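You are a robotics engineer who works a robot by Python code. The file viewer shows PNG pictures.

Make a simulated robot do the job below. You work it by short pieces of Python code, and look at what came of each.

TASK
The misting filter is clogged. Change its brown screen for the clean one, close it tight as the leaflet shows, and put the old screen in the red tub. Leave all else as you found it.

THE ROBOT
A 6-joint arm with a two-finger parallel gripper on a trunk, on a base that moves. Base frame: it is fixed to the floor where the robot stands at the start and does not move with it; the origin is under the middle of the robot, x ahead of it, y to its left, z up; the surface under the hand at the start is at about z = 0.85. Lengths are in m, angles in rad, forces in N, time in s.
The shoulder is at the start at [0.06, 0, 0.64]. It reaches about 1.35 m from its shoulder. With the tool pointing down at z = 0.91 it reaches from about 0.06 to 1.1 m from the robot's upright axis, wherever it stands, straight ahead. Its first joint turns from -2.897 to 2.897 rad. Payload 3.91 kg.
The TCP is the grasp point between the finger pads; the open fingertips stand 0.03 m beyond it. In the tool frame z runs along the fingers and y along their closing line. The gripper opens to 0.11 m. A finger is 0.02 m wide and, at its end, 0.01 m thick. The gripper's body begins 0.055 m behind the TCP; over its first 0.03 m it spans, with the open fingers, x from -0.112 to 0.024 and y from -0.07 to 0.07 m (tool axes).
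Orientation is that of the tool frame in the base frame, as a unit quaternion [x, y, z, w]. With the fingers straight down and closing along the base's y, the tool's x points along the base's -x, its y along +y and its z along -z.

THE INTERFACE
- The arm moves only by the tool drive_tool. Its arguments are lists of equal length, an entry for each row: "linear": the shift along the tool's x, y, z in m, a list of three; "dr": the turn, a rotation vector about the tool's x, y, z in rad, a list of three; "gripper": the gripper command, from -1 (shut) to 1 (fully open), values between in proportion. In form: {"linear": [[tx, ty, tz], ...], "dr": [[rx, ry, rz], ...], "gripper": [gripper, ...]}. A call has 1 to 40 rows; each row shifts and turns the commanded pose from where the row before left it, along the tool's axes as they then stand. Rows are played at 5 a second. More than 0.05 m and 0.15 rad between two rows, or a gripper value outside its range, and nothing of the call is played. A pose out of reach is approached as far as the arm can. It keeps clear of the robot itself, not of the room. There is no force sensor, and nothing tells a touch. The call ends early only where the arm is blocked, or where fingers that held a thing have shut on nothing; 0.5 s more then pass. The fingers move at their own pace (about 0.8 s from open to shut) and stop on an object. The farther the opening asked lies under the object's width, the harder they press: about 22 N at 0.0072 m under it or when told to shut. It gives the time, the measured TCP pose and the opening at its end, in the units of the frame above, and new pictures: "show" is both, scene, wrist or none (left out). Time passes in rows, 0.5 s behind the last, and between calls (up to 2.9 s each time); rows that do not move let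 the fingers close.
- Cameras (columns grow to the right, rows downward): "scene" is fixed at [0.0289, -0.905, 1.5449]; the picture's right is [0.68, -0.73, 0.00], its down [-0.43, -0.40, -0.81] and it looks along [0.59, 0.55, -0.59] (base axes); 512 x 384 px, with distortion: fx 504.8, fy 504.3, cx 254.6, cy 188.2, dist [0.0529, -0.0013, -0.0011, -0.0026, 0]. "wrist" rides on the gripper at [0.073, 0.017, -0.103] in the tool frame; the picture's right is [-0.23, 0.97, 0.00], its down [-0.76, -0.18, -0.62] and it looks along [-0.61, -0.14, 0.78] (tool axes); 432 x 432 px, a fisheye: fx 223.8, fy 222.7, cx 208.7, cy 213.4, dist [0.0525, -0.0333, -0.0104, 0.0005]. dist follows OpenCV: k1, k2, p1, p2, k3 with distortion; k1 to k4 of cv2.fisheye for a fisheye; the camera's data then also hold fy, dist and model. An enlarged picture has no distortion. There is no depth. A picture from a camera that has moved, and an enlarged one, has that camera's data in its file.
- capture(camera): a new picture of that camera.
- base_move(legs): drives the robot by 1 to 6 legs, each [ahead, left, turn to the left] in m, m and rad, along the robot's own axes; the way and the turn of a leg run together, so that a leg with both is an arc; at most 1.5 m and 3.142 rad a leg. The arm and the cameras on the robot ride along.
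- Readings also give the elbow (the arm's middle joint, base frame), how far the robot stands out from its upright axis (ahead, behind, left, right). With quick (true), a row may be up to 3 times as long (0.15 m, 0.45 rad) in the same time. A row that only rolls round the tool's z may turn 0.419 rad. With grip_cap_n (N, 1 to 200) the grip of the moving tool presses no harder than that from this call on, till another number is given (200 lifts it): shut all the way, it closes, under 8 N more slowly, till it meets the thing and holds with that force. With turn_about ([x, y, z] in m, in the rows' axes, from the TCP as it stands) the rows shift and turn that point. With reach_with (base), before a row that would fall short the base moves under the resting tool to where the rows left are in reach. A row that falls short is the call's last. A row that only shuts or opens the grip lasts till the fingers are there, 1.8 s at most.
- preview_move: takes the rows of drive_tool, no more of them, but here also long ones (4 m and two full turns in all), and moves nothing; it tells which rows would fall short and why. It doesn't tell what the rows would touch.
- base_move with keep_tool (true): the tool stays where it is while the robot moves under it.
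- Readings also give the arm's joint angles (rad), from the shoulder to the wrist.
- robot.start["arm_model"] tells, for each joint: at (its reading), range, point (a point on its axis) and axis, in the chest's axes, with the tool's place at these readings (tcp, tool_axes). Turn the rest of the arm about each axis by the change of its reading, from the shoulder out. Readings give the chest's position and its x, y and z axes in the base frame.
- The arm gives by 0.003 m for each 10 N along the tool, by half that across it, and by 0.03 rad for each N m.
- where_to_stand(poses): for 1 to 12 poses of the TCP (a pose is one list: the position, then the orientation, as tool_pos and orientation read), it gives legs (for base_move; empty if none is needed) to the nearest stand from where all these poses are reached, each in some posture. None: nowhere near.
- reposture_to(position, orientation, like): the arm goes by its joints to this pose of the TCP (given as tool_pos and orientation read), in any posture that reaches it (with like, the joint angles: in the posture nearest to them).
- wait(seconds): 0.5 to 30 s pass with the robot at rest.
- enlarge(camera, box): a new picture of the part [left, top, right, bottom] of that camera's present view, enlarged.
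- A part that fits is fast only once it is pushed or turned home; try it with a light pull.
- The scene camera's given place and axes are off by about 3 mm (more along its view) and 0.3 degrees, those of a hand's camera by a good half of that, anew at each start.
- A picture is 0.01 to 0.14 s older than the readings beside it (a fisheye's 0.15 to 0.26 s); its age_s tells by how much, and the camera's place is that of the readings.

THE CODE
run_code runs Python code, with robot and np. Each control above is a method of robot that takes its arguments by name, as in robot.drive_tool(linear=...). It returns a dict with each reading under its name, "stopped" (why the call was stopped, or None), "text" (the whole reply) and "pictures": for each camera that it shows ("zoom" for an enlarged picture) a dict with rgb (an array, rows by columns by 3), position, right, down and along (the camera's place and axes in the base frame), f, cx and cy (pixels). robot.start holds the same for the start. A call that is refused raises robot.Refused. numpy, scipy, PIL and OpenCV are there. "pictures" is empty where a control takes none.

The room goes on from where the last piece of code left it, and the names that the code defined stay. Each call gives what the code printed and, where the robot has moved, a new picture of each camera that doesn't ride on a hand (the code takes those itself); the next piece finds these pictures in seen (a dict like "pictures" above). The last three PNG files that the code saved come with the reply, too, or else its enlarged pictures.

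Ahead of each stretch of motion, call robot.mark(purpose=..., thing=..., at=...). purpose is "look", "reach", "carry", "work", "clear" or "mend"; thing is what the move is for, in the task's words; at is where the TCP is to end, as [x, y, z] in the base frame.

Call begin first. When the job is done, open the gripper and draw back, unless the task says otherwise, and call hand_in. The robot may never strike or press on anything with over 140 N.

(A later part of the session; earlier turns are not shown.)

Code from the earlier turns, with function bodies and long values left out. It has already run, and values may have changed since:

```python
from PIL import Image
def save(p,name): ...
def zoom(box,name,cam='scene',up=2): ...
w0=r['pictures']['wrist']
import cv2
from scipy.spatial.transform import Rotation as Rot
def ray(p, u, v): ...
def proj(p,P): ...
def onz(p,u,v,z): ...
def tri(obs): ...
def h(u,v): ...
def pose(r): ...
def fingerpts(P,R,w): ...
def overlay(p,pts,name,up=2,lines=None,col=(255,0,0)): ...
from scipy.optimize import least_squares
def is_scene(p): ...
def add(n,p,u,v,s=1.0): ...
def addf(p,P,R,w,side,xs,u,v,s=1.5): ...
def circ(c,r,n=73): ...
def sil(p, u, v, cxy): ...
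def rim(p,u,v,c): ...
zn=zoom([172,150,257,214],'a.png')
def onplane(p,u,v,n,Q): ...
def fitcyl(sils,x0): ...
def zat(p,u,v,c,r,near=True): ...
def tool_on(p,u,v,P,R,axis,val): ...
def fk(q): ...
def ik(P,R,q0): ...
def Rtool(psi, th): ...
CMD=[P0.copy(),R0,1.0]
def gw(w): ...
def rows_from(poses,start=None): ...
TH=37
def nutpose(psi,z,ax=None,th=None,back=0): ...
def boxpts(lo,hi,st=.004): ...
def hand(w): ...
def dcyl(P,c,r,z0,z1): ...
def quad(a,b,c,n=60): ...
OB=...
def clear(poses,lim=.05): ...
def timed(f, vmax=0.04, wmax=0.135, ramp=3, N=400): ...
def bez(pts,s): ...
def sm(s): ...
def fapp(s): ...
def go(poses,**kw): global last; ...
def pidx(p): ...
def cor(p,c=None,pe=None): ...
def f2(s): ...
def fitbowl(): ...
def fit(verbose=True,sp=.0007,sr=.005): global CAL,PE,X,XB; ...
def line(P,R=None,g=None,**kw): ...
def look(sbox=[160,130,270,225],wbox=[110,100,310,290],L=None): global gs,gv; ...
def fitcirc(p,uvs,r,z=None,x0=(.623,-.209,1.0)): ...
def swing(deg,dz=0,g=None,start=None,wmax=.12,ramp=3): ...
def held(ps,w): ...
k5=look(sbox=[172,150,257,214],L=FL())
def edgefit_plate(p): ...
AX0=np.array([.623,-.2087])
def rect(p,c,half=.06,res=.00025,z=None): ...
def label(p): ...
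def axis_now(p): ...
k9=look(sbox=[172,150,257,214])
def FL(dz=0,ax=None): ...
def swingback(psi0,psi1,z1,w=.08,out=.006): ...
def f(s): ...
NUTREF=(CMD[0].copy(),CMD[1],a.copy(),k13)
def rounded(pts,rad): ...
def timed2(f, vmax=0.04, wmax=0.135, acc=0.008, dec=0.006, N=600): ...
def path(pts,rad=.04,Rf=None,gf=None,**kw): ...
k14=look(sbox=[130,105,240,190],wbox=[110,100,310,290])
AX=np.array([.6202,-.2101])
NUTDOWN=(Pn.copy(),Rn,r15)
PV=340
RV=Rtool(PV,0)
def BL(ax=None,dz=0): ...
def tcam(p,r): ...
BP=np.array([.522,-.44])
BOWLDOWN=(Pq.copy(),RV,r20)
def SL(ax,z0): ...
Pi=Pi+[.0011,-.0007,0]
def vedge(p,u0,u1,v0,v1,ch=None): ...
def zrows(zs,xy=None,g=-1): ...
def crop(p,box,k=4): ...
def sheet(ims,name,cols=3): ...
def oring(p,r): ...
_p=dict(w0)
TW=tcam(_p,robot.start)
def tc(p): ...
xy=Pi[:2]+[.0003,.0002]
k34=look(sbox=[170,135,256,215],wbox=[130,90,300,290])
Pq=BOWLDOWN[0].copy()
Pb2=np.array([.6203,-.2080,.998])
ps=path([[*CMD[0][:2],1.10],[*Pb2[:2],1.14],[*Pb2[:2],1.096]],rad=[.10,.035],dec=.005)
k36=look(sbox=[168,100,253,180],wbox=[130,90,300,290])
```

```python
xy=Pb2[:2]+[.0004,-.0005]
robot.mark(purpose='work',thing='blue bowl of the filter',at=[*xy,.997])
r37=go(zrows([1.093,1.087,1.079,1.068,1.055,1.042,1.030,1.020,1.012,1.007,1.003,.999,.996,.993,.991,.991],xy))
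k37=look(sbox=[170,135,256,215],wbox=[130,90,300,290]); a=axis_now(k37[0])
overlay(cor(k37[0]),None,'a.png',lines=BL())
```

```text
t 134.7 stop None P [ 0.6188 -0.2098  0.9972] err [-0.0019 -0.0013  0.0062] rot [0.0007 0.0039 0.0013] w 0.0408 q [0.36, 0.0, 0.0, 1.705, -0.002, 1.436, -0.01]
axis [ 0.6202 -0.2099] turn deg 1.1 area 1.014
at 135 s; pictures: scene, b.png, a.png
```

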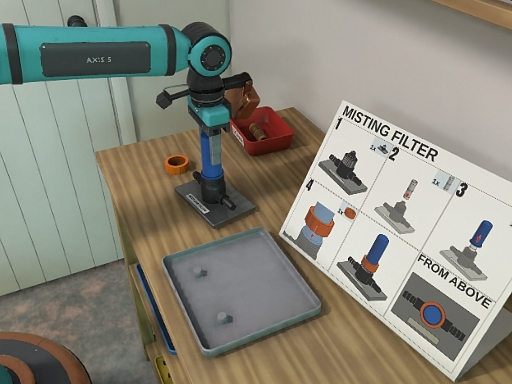

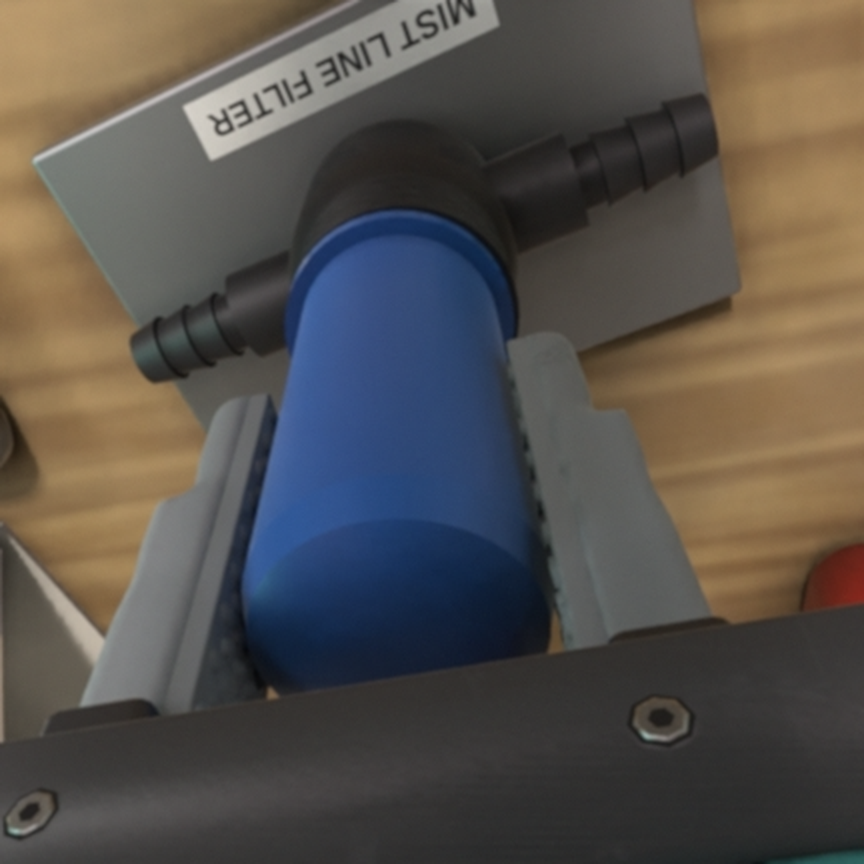

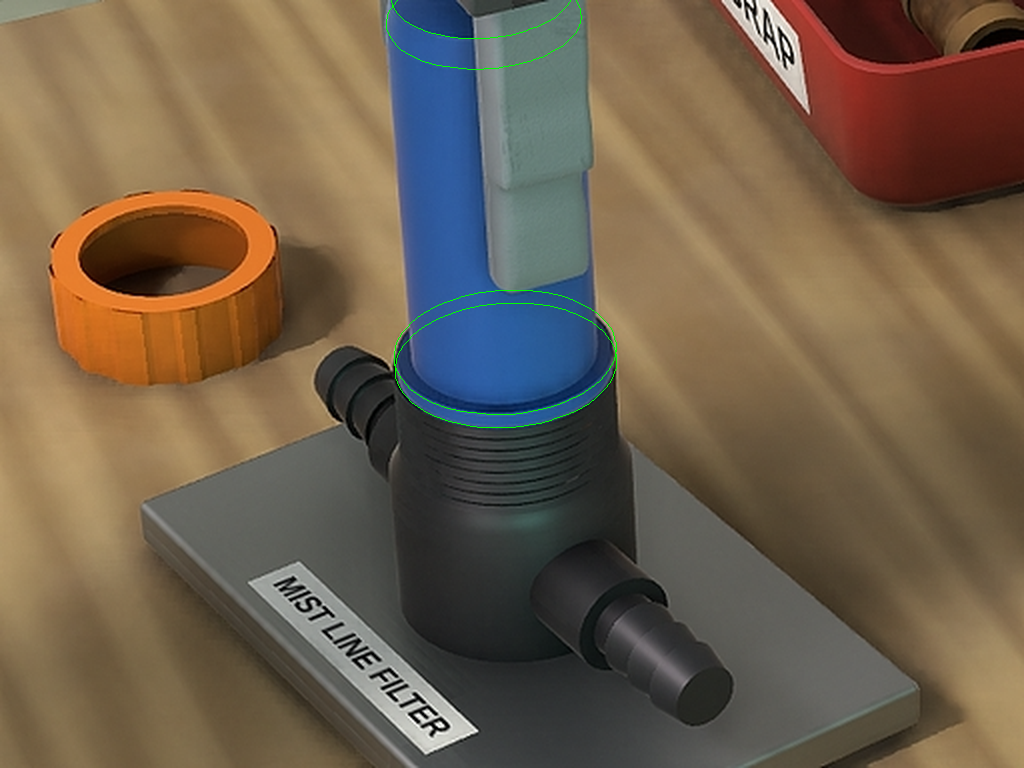

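```python
robot.mark(purpose='clear',thing='blue bowl of the filter',at=[*xy,1.08])
go(zrows([.994,.996])+zrows([.996],g=gw(.07)))
OB['bowl']=lambda P:dcyl(P,AX,.021,.9,1.032); del OB['old']
Pn,Rn=NUTDOWN[0]-[0,0,.0004],NUTDOWN[1]
dn=(Rn*Rtool(430,TH).inv()).as_rotvec()
def Rf(s):
    k=sm((s-.12)/.75); return Rot.from_rotvec(dn*k)*Rtool(PV+(430-PV)*k,TH*k)
ps=path([[*CMD[0][:2],1.125],[Pn[0],Pn[1],1.07],Pn],rad=[.055,.09],Rf=Rf,gf=lambda s:gw(.07+.01*sm(s/.4)),dec=.005)
print(len(ps),clear(ps),robot.preview_move(**rows_from(ps))['text'])
robot.mark(purpose='reach',thing='orange ring nut of the filter',at=Pn.tolist())
r38=go(ps)
k38=look(sbox=[130,105,240,190],wbox=[110,100,310,290])
overlay(cor(k38[0]),None,'a.png',lines=BL())
```

```text
t 135.8 stop None P [ 0.6187 -0.2098  0.9965] err [-0.002  -0.0013  0.0005] rot [0.001  0.0059 0.0013] w 0.0696 q [0.36, 0.0, 0.0, 1.707, 0.0, 1.438, -0.009]
23 {'bowl': (0.0124, 'fing', 0), 'nut': (0.0103, 'fing', 19), 'table': (-0.0047, 'fing', 22)} every row is in reach
t 141.5 stop None P [ 0.6526 -0.0339  0.8798] err [-0.0017 -0.0012  0.0005] rot [-0.0005 -0.0003 -0.0017] w 0.0791 q [-0.127, 0.119, 0.0, 1.862, -0.565, 1.503, -0.951]
at 141 s; pictures: scene, b.png, a.png
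```

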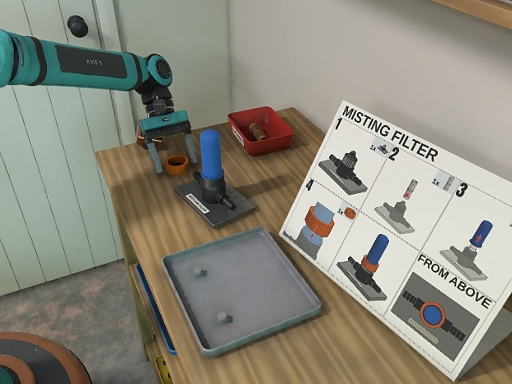

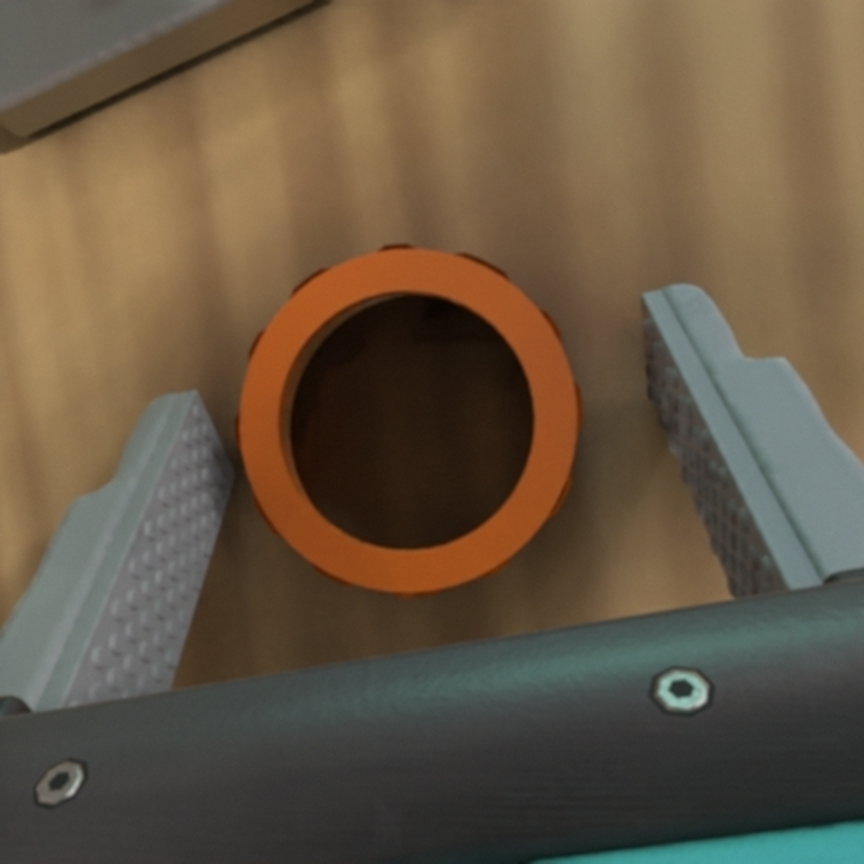

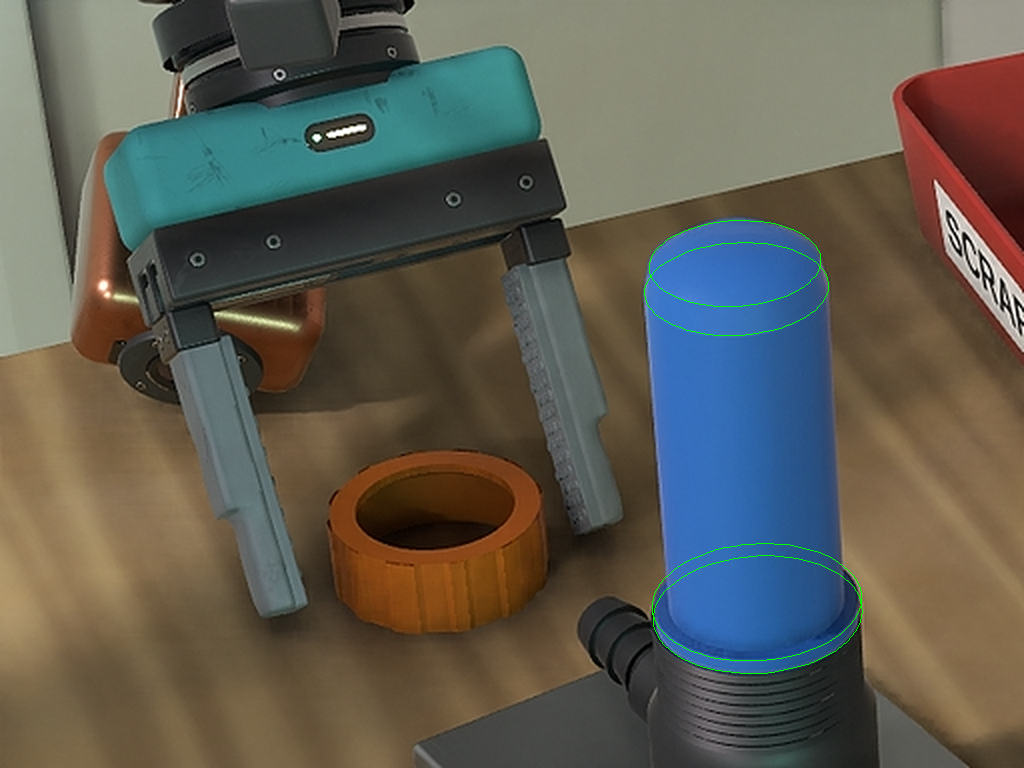

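```python
Pn2=Pn+[.0016,.001,0]
r39=go([(Pn2,Rn,gw(.07)),(Pn2,Rn,-1)])
k39=look(sbox=[130,105,240,190],wbox=[110,100,310,290])
def nut_in_hand(p,verbose=True):
    im=p['rgb'].astype(float); hsv=cv2.cvtColor(p['rgb'],cv2.COLOR_RGB2HSV)
    m=((im[...,0]>1.75*im[...,1])&(im[...,0]>110)).astype(np.uint8)
    cs,hi=cv2.findContours(m,cv2.RETR_CCOMP,cv2.CHAIN_APPROX_NONE); cs=sorted(cs,key=cv2.contourArea)[-2:]
    T=tc(p); Rr=Rtool(0,TH)
    for k in ('position','right','down','along'): T[k]=Rr.apply(T[k])
    D=[np.array([ray(T,u,v) for u,v in c.reshape(-1,2)]) for c in cs]; o=T['position']
    def res(x):
        out=[]
        for d,r in zip(D,(x[3],.0283)):
            Q=o+d*((x[2]-o[2])/d[:,2])[:,None]; out.append(np.linalg.norm(Q[:,:2]-x[:2],axis=1)-r)
        return np.concatenate(out)
    s=least_squares(res,[-.012,0,-.007,.0215],loss='soft_l1',f_scale=.0002,x_scale=.001); return s.x,np.std(s.fun)
n_old=nut_in_hand(k14[1]); n_new=nut_in_hand(k39[1]); print(n_old,n_new)
```

```text
t 142.2 stop None P [ 0.6538 -0.0332  0.881 ] err [-0.0021 -0.0015  0.0017] rot [-0.0027  0.0028 -0.0024] w 0.0574 q [-0.129, 0.124, 0.0, 1.859, -0.565, 1.504, -0.951]
(array([-0.0128,  0.0001, -0.0064,  0.0218]), np.float64(0.0007258479499852925)) (array([-0.0116, -0.0005, -0.0121,  0.0243]), np.float64(0.0032246069314320605))
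at 142 s; pictures: scene, a.png, b.png
```

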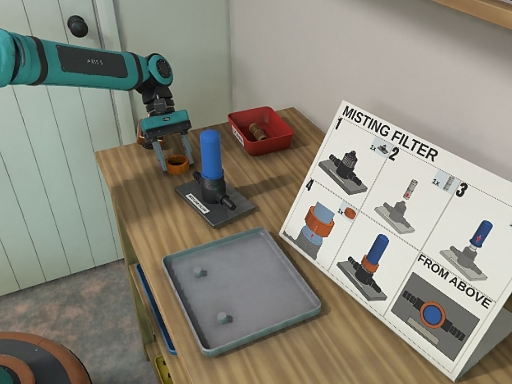

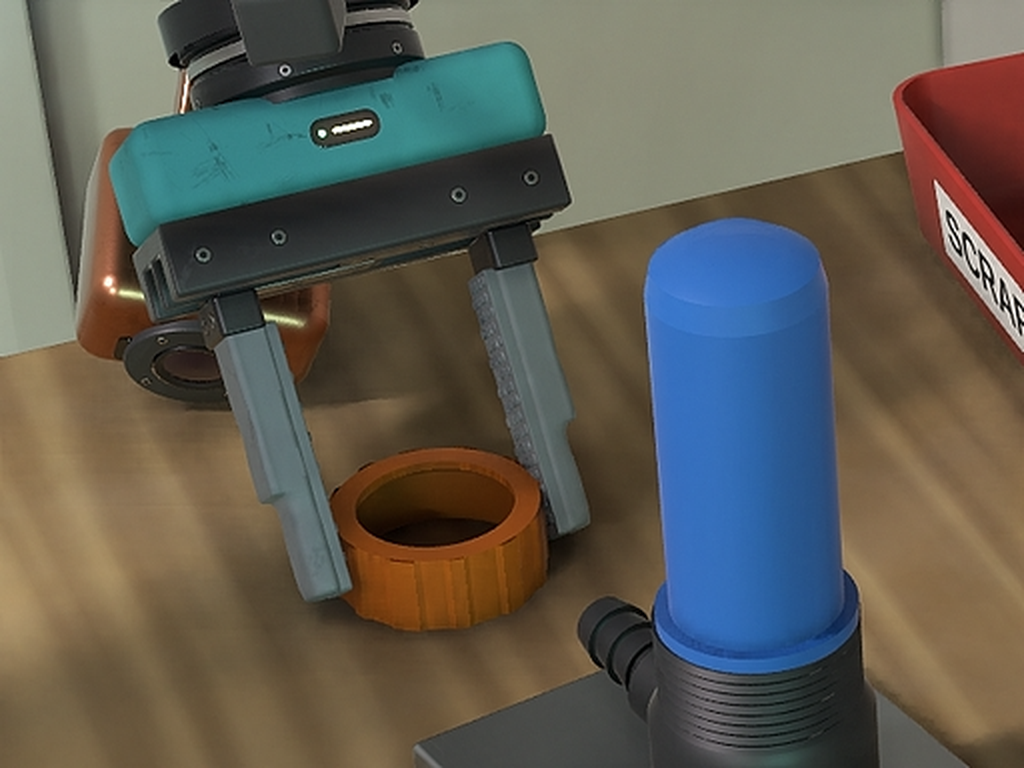

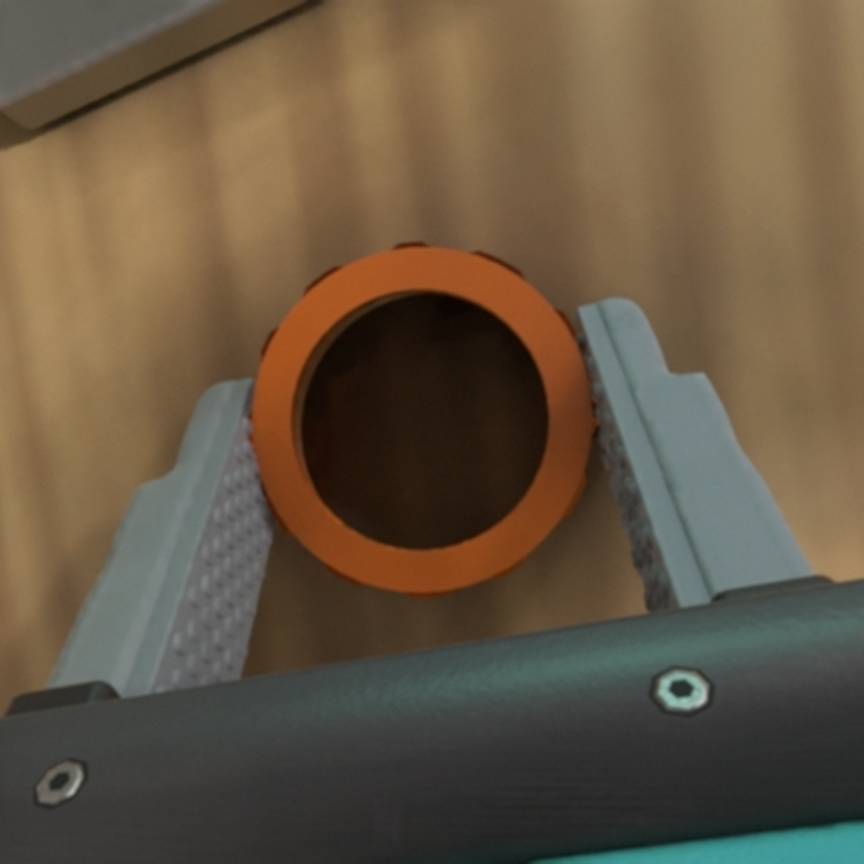

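```python
def lev(p):
    T=tc(p); Rr=Rtool(0,TH)
    for k in ('position','right','down','along'): T[k]=Rr.apply(T[k])
    return T
def refine(p,c,r0,angs,rng=7,sign=1):
    im=cv2.GaussianBlur(p['rgb'].astype(np.float32),(0,0),.8); g=(im[...,0]-im[...,1])/(im.sum(2)+30)+im[...,0]/600; out=[]
    for t in np.radians(angs):
        rr=np.arange(r0-rng,r0+rng,.25); u=c[0]+rr*np.cos(t); v=c[1]+rr*np.sin(t)
        pr=cv2.remap(g,((u+.5)/2-.5).astype(np.float32)[None],((v+.5)/2-.5).astype(np.float32)[None],cv2.INTER_CUBIC)[0]
        i=np.argmax(-sign*np.gradient(np.convolve(np.pad(pr,3,'edge'),np.ones(7)/7,'valid'))); out.append((u[i],v[i]))
    return out
def nut_in_hand(p,c,ri):
    T=lev(p); pts=refine(p,c,ri,np.arange(0,360,10),sign=-1)
    o=least_squares(lambda x:[np.linalg.norm(onz(T,*h(u,v),x[2])[:2]-x[:2])-.0214 for u,v in pts],[-.012,0,-.007],loss='soft_l1',f_scale=.0001,x_scale=.001); return o.x,np.std(o.fun)
n_old=nut_in_hand(k14[1],(415,407),132); n_new=nut_in_hand(k39[1],(421,420),129); print(n_old,n_new)
dN=Rot.from_euler('z',430,degrees=True).apply(n_new[0]-n_old[0]); print(dN)
Pt2=NUTREF[0]-dN; Pt2[2]=1.064-dN[2]
robot.mark(purpose='carry',thing='orange ring nut of the filter',at=[Pt2[0],Pt2[1],.95])
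del OB['nut']
ps=path([[*CMD[0][:2],1.07],[*Pt2[:2],1.105],Pt2],rad=[.09,.03],dec=.005)
ob=Rot.from_euler('z',430,degrees=True).apply(n_new[0])-[0,0,.0225]
print(len(ps),clear(held(ps,.058)),[round(OB['bowl'](circ(p+ob,.0295)).min(),3) for p,r,g in ps])
r40=go(ps)
k40=look(sbox=[168,100,253,180],wbox=[110,100,310,290])
overlay(cor(k40[0]),None,'a.png',lines=FL(.1225)[:2]+BL())
```

```text
(array([-0.0128,  0.0002, -0.0071]), np.float64(0.000160705488894203)) (array([-0.0113, -0.0003, -0.0122]), np.float64(0.00024500535995490417))
[ 0.001   0.0013 -0.005 ]
16 {'table': (-0.0001, 'fing', 0), 'bowl': (0.0104, 'fing', 15)} [np.float64(0.13), np.float64(0.126), np.float64(0.122), np.float64(0.12), np.float64(0.12), np.float64(0.116), np.float64(0.1), np.float64(0.072), np.float64(0.044), np.float64(0.028), np.float64(0.031), np.float64(0.032), np.float64(0.023), np.float64(0.014), np.float64(0.009), np.float64(0.009)]
t 145.8 stop None P [ 0.6233 -0.2017  1.0701] err [-0.0005 -0.0025  0.0011] rot [-0.0027  0.0028 -0.0024] w 0.0574 q [0.141, 0.021, 0.0, 1.628, -0.632, 1.632, -1.354]
at 146 s; pictures: scene, b.png, a.png
```

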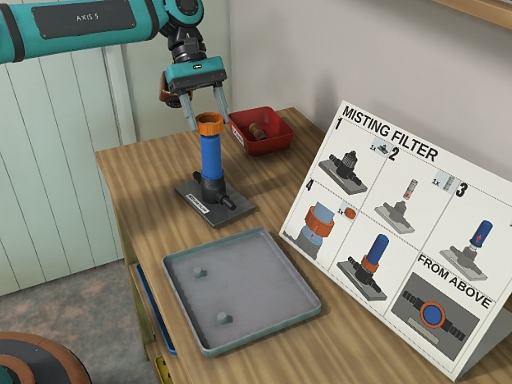

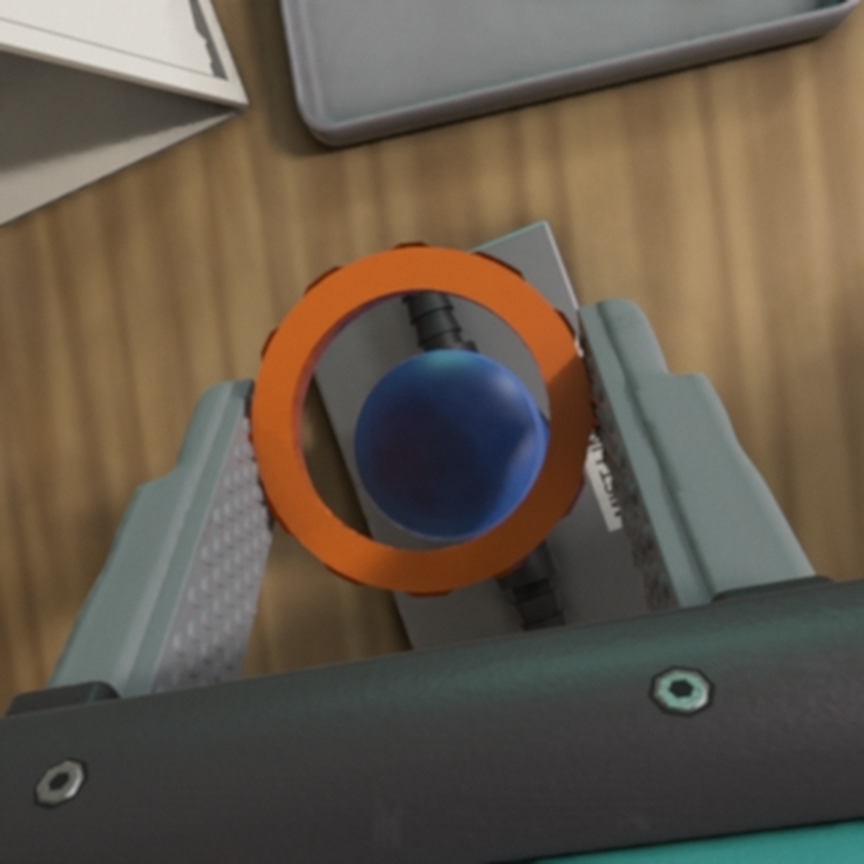

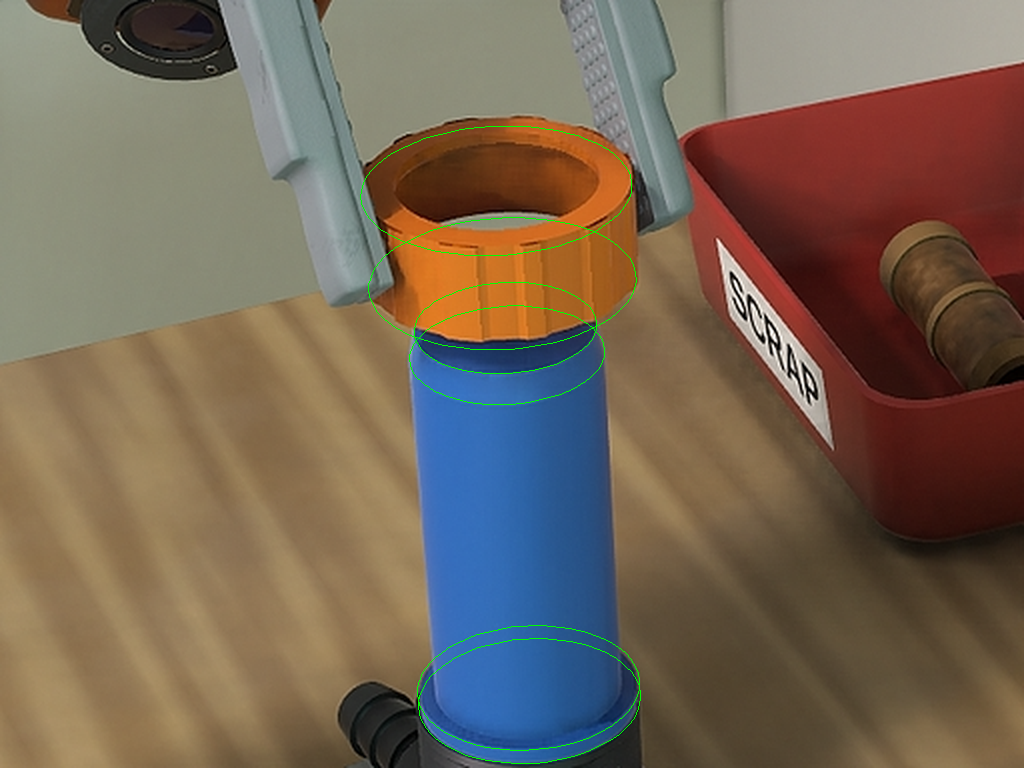

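```python
T=lev(k40[1])
def fc(pts,r,z): return fitcirc(T,pts,r,z=z,x0=(-.012,0,0))
nn=fc([(253,420),(593,420),(440,247),(400,591),(303,300),(543,300),(303,541),(543,541)],.0283,-.0098); print(nn)
bb=fc([(355,445),(448,349),(450,540),(384,378),(384,512),(517,512)],.0205,-.0098-(1.059-1.02)); print(bb)
print('bowl - nut (base)',Rot.from_euler('z',430,degrees=True).apply(bb[0]-nn[0]))
z=zoom([175,150,260,235],'a.png',cam='wrist'); T=lev(z)
overlay(T,None,'a.png',lines=[circ([*nn[0][:2],-.0098],.0214),circ([*nn[0][:2],-.0098-.0356],.0196),circ([*nn[0][:2],-.0098-.0423],.021)])
```

```text
(array([-0.011 ,  0.0003, -0.0098]), array([ 0.2499,  0.2222,  0.4116,  0.2398,  0.1225, -0.1666, -0.0365,  0.2518]))
(array([-0.0089,  0.001 , -0.0488]), array([ 0.1306, -0.3387, -0.1739, -0.3215, -0.203 , -0.3501]))
bowl - nut (base) [ 0.      0.0022 -0.039 ]
at 146 s; pictures: a.png
```

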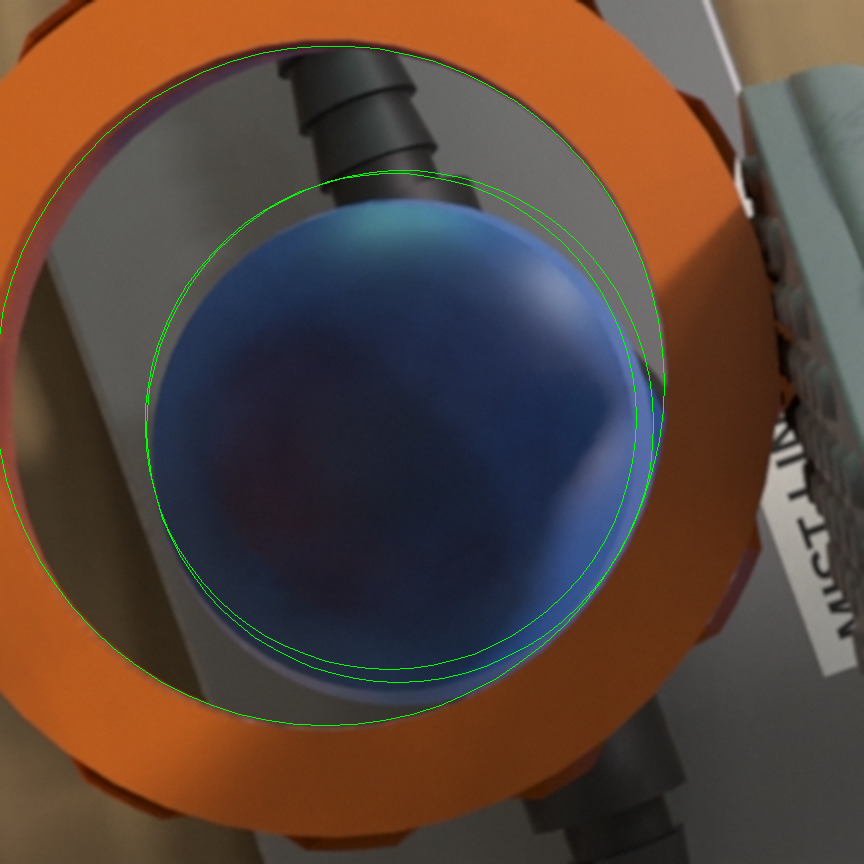

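```python
xy=CMD[0][:2]+[.0002,.002]
r41=go(zrows([1.066,1.059,1.051,1.044,1.040],xy))
def nutview(dz):
    global z
    z=zoom([170,145,255,230],'b.png',cam='wrist'); T=lev(z)
    overlay(T,None,'b.png',lines=[circ([-.0113,.0003,-.0098],.0214),circ([-.0113,.0003,-.0098-dz],.0196)])
nutview(.0066)
g=zoom([168,100,253,180],'a.png'); overlay(cor(g),None,'a.png',lines=FL(.0957)[:2]+BL()[:2])
```

```text
t 147.3 stop None P [ 0.624  -0.2004  1.0409] err [-0.     -0.0032  0.0009] rot [-0.0027  0.0028 -0.0024] w 0.0574 q [0.138, 0.023, 0.0, 1.677, -0.63, 1.593, -1.321]
at 147 s; pictures: scene, b.png, a.png
```

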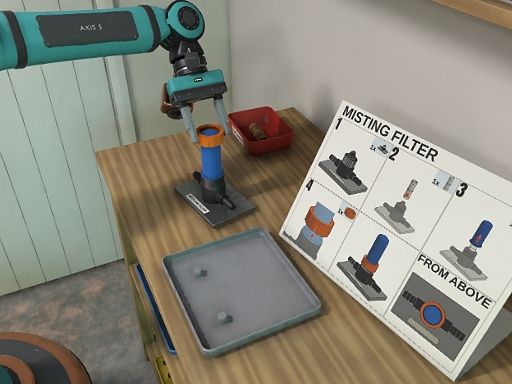

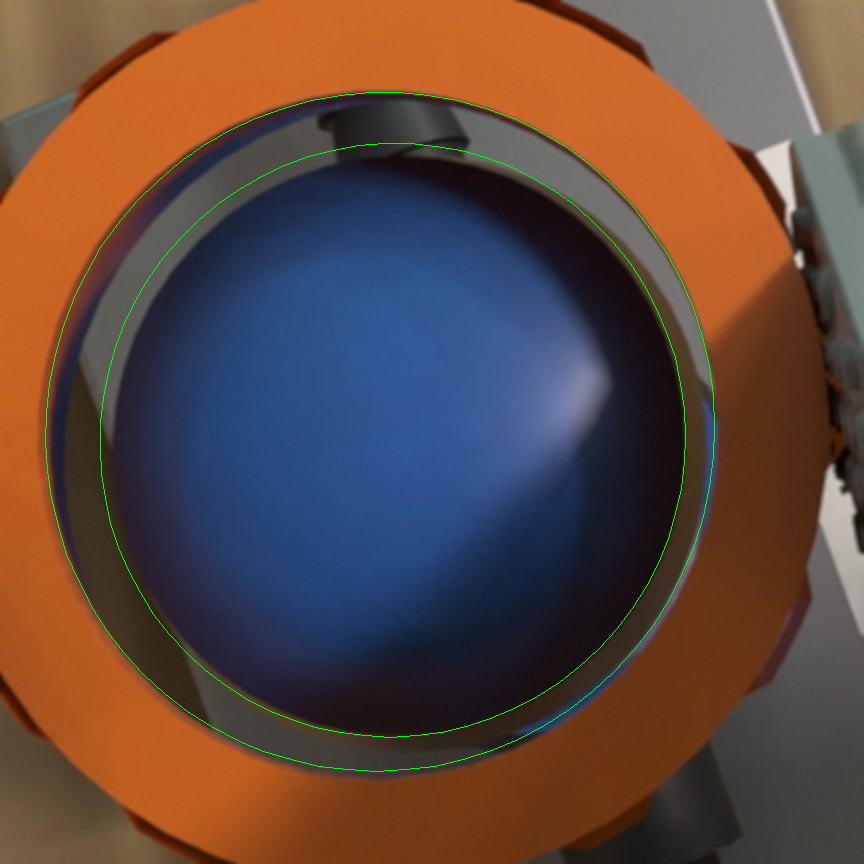

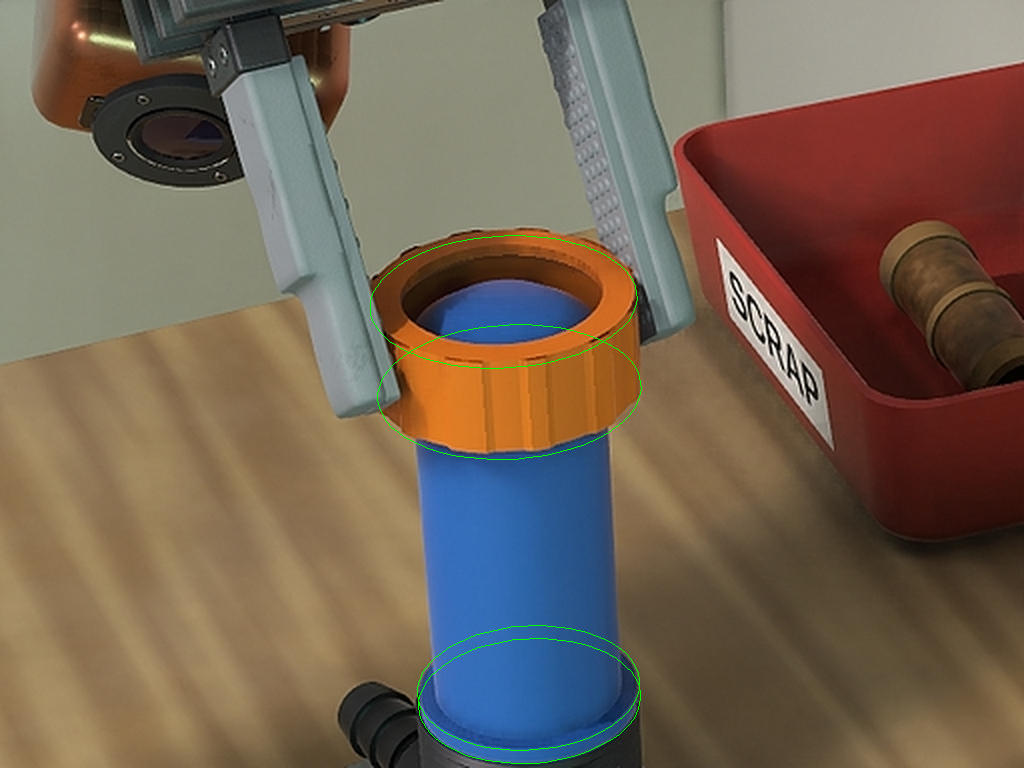

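```python
xy=CMD[0][:2]+[-.0002,.0004]
zs_=[1.037,1.034,1.031,1.028,1.025,1.021,1.015,1.007,.998,.989,.980,.973,.968,.964,.961,.958,.955,.952,.9495,.948]
ps=[(np.array([xy[0],xy[1]-.0006*sm((1.02-z)/.06),z]),CMD[1],-1) for z in zs_]
robot.mark(purpose='work',thing='orange ring nut of the filter',at=ps[-1][0].tolist())
r42=go(ps)
k42=look(sbox=[172,150,257,214]); a=axis_now(k42[0]); overlay(cor(k42[0]),None,'a.png',lines=FL(.006,a))
```

```text
t 151.7 stop None P [ 0.6227 -0.1985  0.9504] err [-0.0011 -0.0011  0.0024] rot [ 0.      0.0001 -0.0001] w 0.0574 q [0.138, 0.04, 0.0, 1.824, -0.634, 1.459, -1.223]
axis [ 0.6198 -0.2104] turn deg 1.12 area 0.988
at 152 s; pictures: scene, b.png, a.png
```

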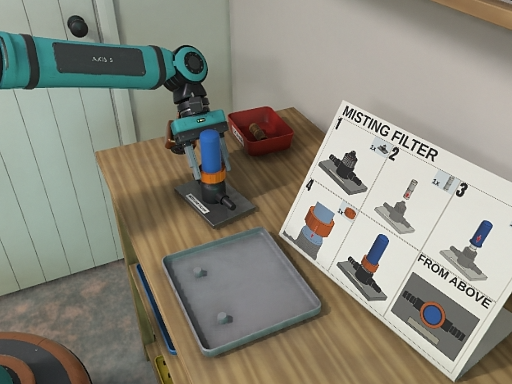

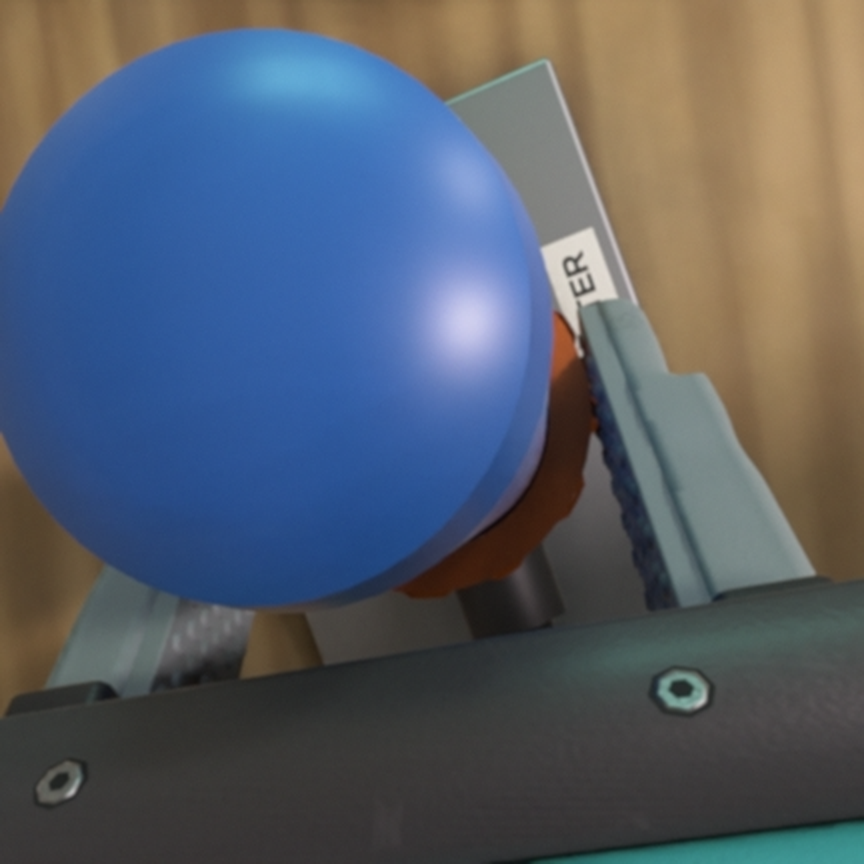

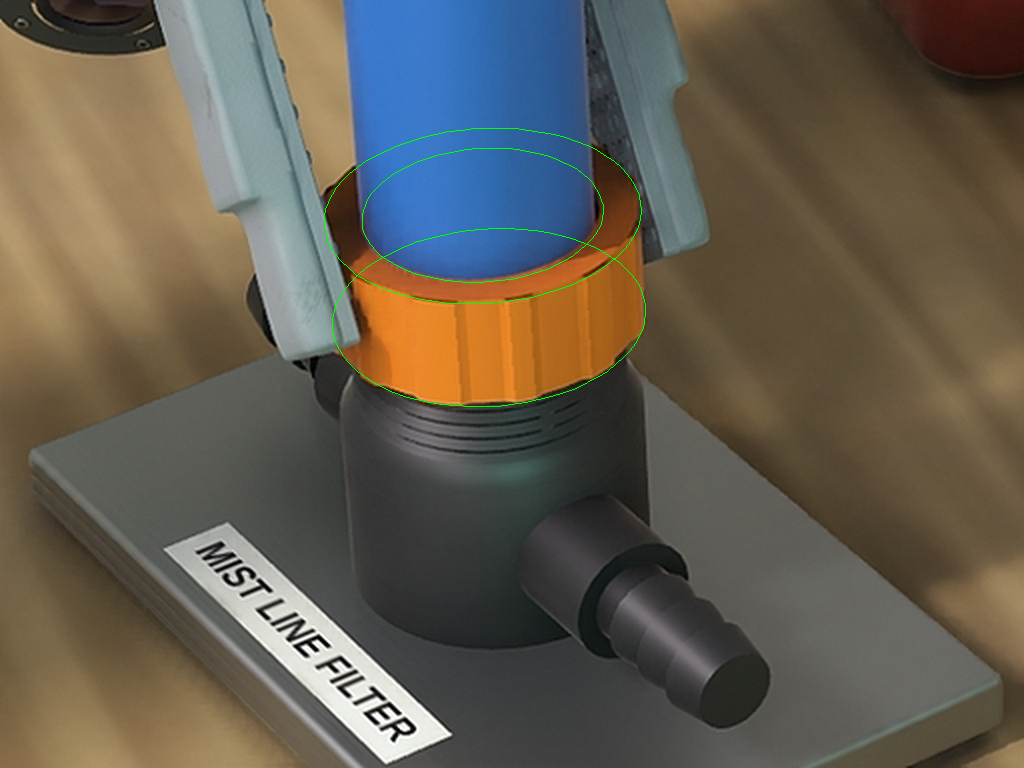

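```python
PSI=430
AXC=np.array([.6208,-.2094])
def screw(deg,dz,rad,wmax=.12,ramp=3,N=400):
    P,R=CMD[0].copy(),CMD[1]; off=Rot.from_euler('z',PSI,degrees=True).apply([rad,-.0002,0]); c0=P-off
    def f(s):
        D=Rot.from_euler('z',deg*s,degrees=True); k=sm(abs(deg*s)/45); c=c0.copy(); c[:2]+=(AXC-c0[:2])*k
        return c+D.apply(off)+[0,0,dz*s],D*R,-1
    print('centre shift',AXC-c0[:2])
    return timed(f,wmax=wmax,ramp=ramp)
def nuth(k,a,u0=440,u1=456):
    p=k[0]; v=vedge(p,u0,u1,380,440,(1,0,-1)); z=zat(p,(u0+u1)/2,v,a,.0287)-.912; print('nut height mm',round(z*1000,2)); return z
nuth((zn,),AX0); nuth(k5,[.6218,-.2095]); nuth(k9,[.6209,-.2101]); nuth(k42,[.62,-.2102])
sw=screw(-252,-.003*252/360-.0005,.0113); print(len(sw),clear(held(sw,.058)))
robot.mark(purpose='work',thing='orange ring nut of the filter',at=sw[-1][0].tolist())
r43=go(sw); PSI-=252
k43=look(sbox=[172,150,257,214]); a=axis_now(k43[0]); nuth(k43,AX); overlay(cor(k43[0]),None,'a.png',lines=FL(.004))
```

```text
nut height mm -0.35
nut height mm 3.01
nut height mm 6.0
nut height mm 6.06
centre shift [ 0.001  -0.0015]
40 {'bowl': (0.0034, 'body', 32), 'fbody': (0.0094, 'fing', 38), 'barbs': (0.0204, 'fing', 38), 'leaf': (0.0346, 'copper', 19)}
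t 160.1 stop None P [ 0.6095 -0.2097  0.9472] err [-0.     -0.0009  0.0018] rot [ 0.0025 -0.0035  0.002 ] w 0.0573 q [0.454, -0.188, 0.0, 2.061, 0.398, 0.702, 2.491]
axis [ 0.6192 -0.2153] turn deg -0.46 area 0.89
nut height mm 4.42
at 160 s; pictures: scene, b.png, a.png
```

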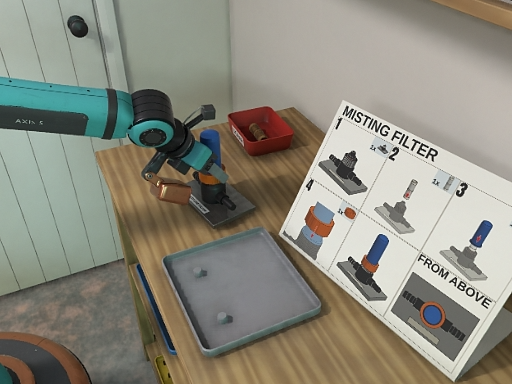

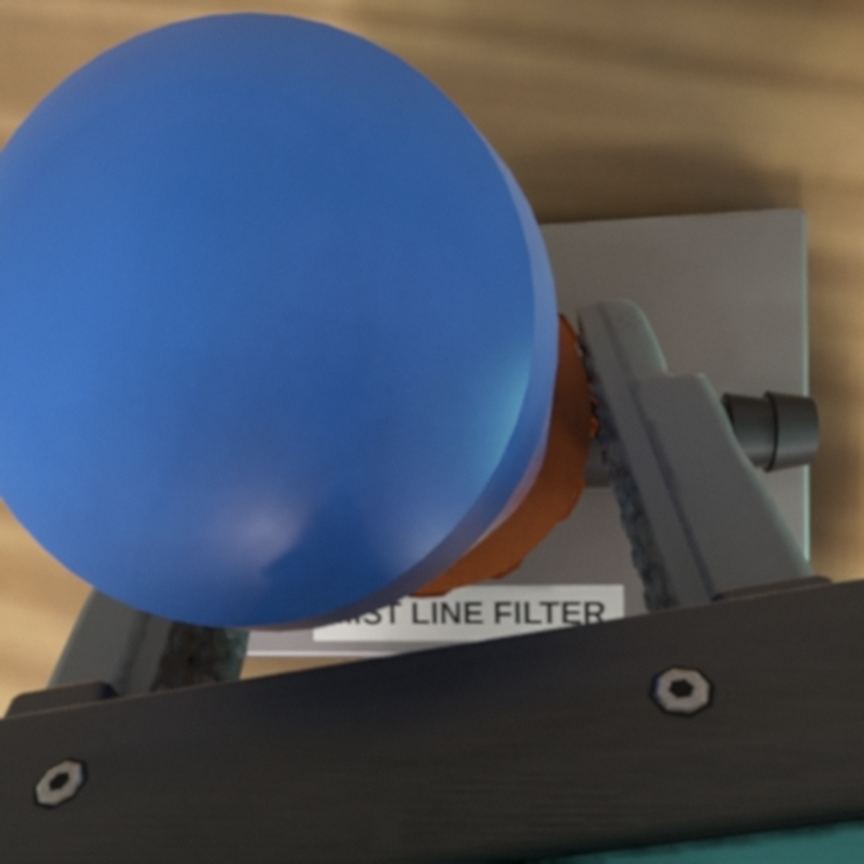

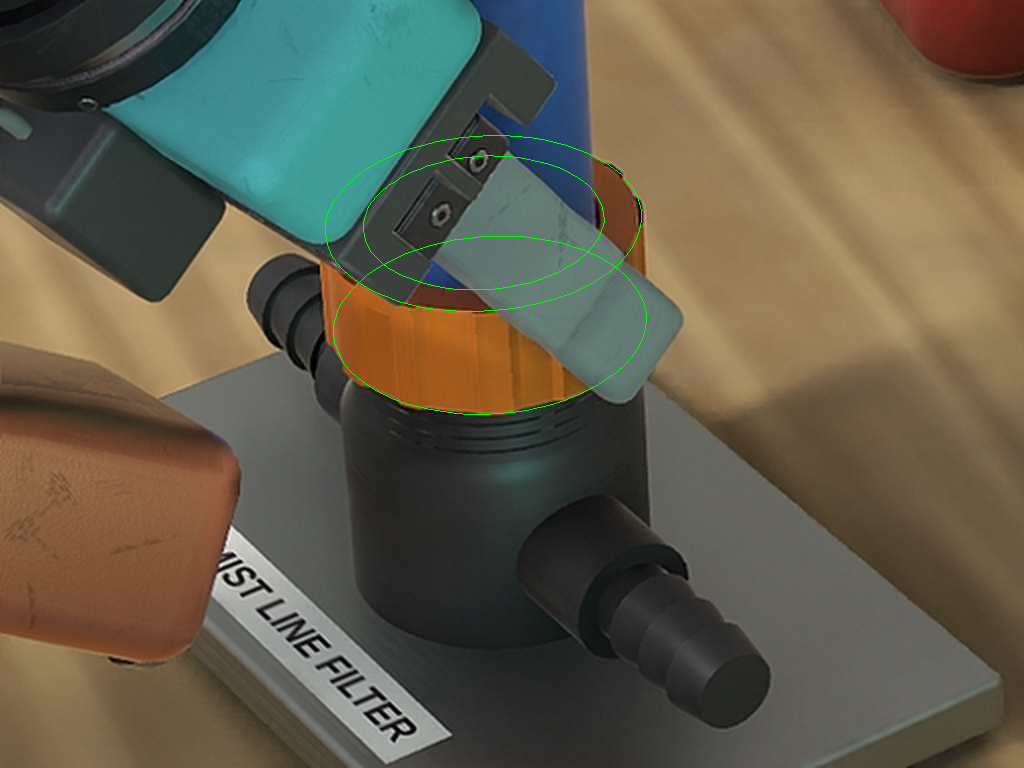

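```python
AX_true=AX.copy(); AX=AXC.copy()
robot.mark(purpose='reach',thing='orange ring nut of the filter',at=nutpose(503,.929)[0].tolist())
go([(CMD[0]+[0,0,.001],CMD[1],gw(.08))])
sb=swingback(PSI,503,.929); print(len(sb),clear(sb))
r44=go(sb); PSI=503
k44=look(sbox=[172,150,257,214]); a=axis_now(k44[0]); nuth(k44,a); overlay(cor(k44[0]),None,'a.png',lines=FL(.004,a))
```

```text
t 161.1 stop None P [ 0.608  -0.2129  0.9472] err [-0.0015 -0.0041  0.0008] rot [ 0.002   0.0022 -0.0024] w 0.0804 q [0.454, -0.188, 0.0, 2.061, 0.387, 0.702, 2.499]
40 {'bowl': (0.0044, 'body', 0), 'fbody': (0.0143, 'fing', 39), 'barbs': (0.0186, 'fing', 39), 'leaf': (0.031, 'copper', 11)}
t 169.6 stop None P [ 0.6117 -0.2054  0.945 ] err [ 0.0007 -0.0034  0.0014] rot [-0.      0.0016 -0.0067] w 0.0804 q [0.279, -0.19, 0.0, 2.068, -0.356, 0.682, -2.559]
axis [ 0.6198 -0.2103] turn deg 1.11 area 1.025
nut height mm -0.32
at 170 s; pictures: scene, b.png, a.png
```

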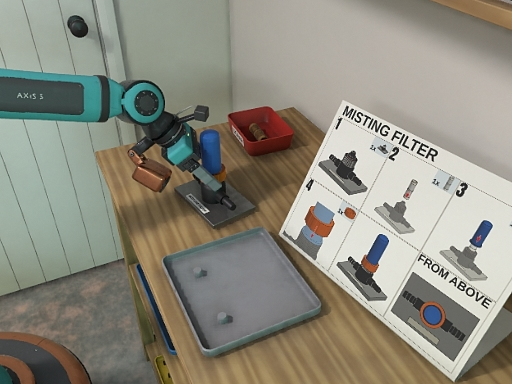

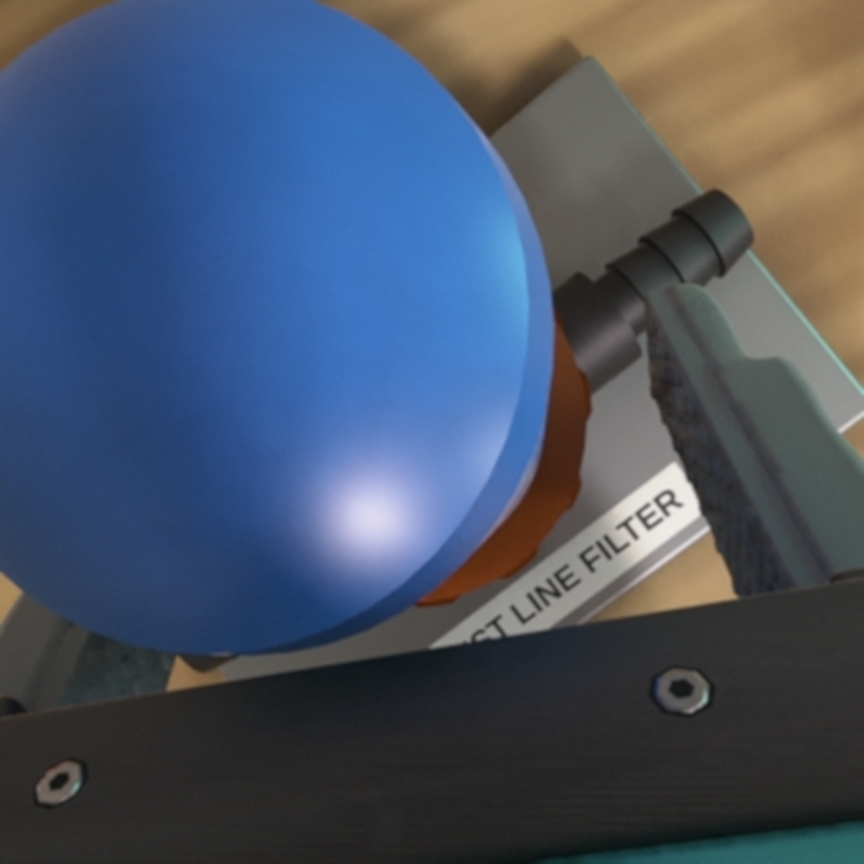

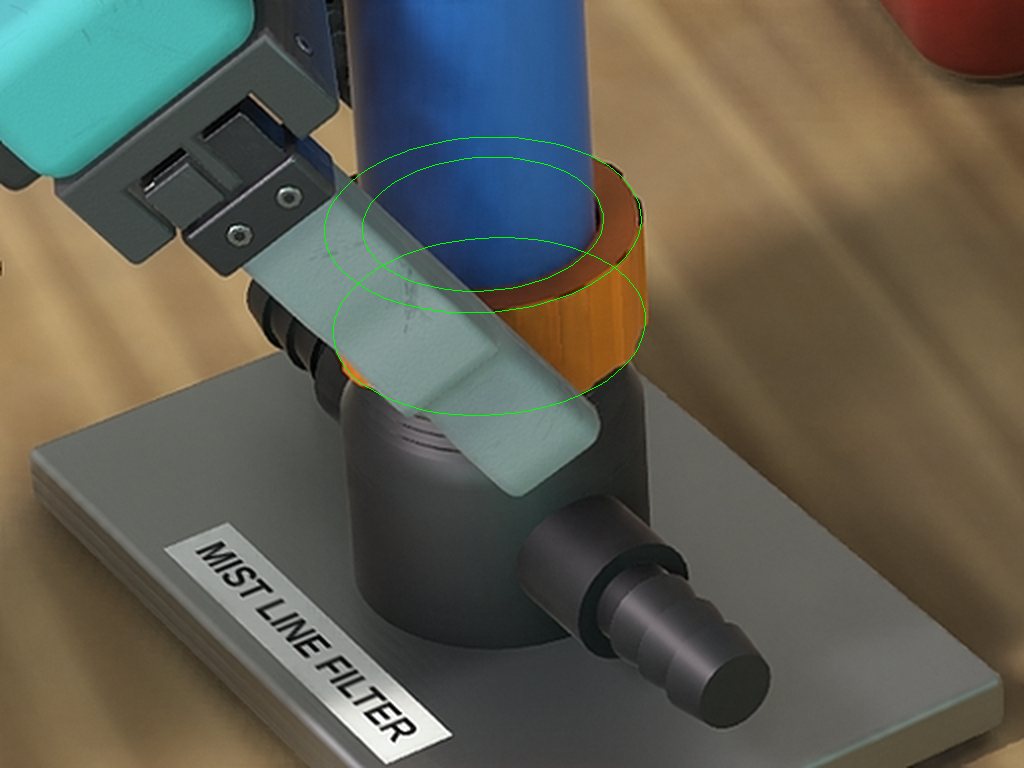

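```python
Pq=CMD[0]+Rot.from_euler('z',PSI,degrees=True).apply([.0015,0,0])
go([(Pq,CMD[1],gw(.07)),(Pq,CMD[1],-1)])
k45=look(sbox=[172,150,257,214]); Image.open('b.png').save('c.png')
sw=screw(-262,-.003*262/360+.0005,.0116); print(len(sw),clear(held(sw,.058)))
if len(sw)>40: sw=screw(-262,-.003*262/360+.0005,.0116,wmax=.125)
robot.mark(purpose='work',thing='orange ring nut of the filter',at=sw[-1][0].tolist())
r46=go(sw); PSI-=262
k46=look(sbox=[172,150,257,214]); a=axis_now(k46[0]); nuth(k46,a); overlay(cor(k46[0]),None,'a.png',lines=FL(.0018,a))
```

```text
t 170.6 stop None P [ 0.6114 -0.2048  0.9449] err [ 0.0016 -0.0037  0.0013] rot [-0.0012  0.002  -0.0031] w 0.0577 q [0.279, -0.192, 0.0, 2.07, -0.354, 0.681, -2.562]
centre shift [ 0.0018 -0.0011]
41 {'bowl': (0.0046, 'body', 40), 'fbody': (0.006, 'fing', 40), 'barbs': (0.0169, 'fing', 38), 'leaf': (0.0336, 'copper', 34)}
centre shift [ 0.0018 -0.0011]
t 179.1 stop None P [ 0.6152 -0.2198  0.9431] err [ 0.0002 -0.0004  0.0012] rot [ 0.0085 -0.0067  0.0011] w 0.0577 q [0.592, 0.016, 0.0, 1.869, 0.668, 1.372, 1.307]
axis [ 0.6196 -0.2107] turn deg 0.58 area 0.993
nut height mm 1.37
at 179 s; pictures: scene, c.png, b.png, a.png
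```

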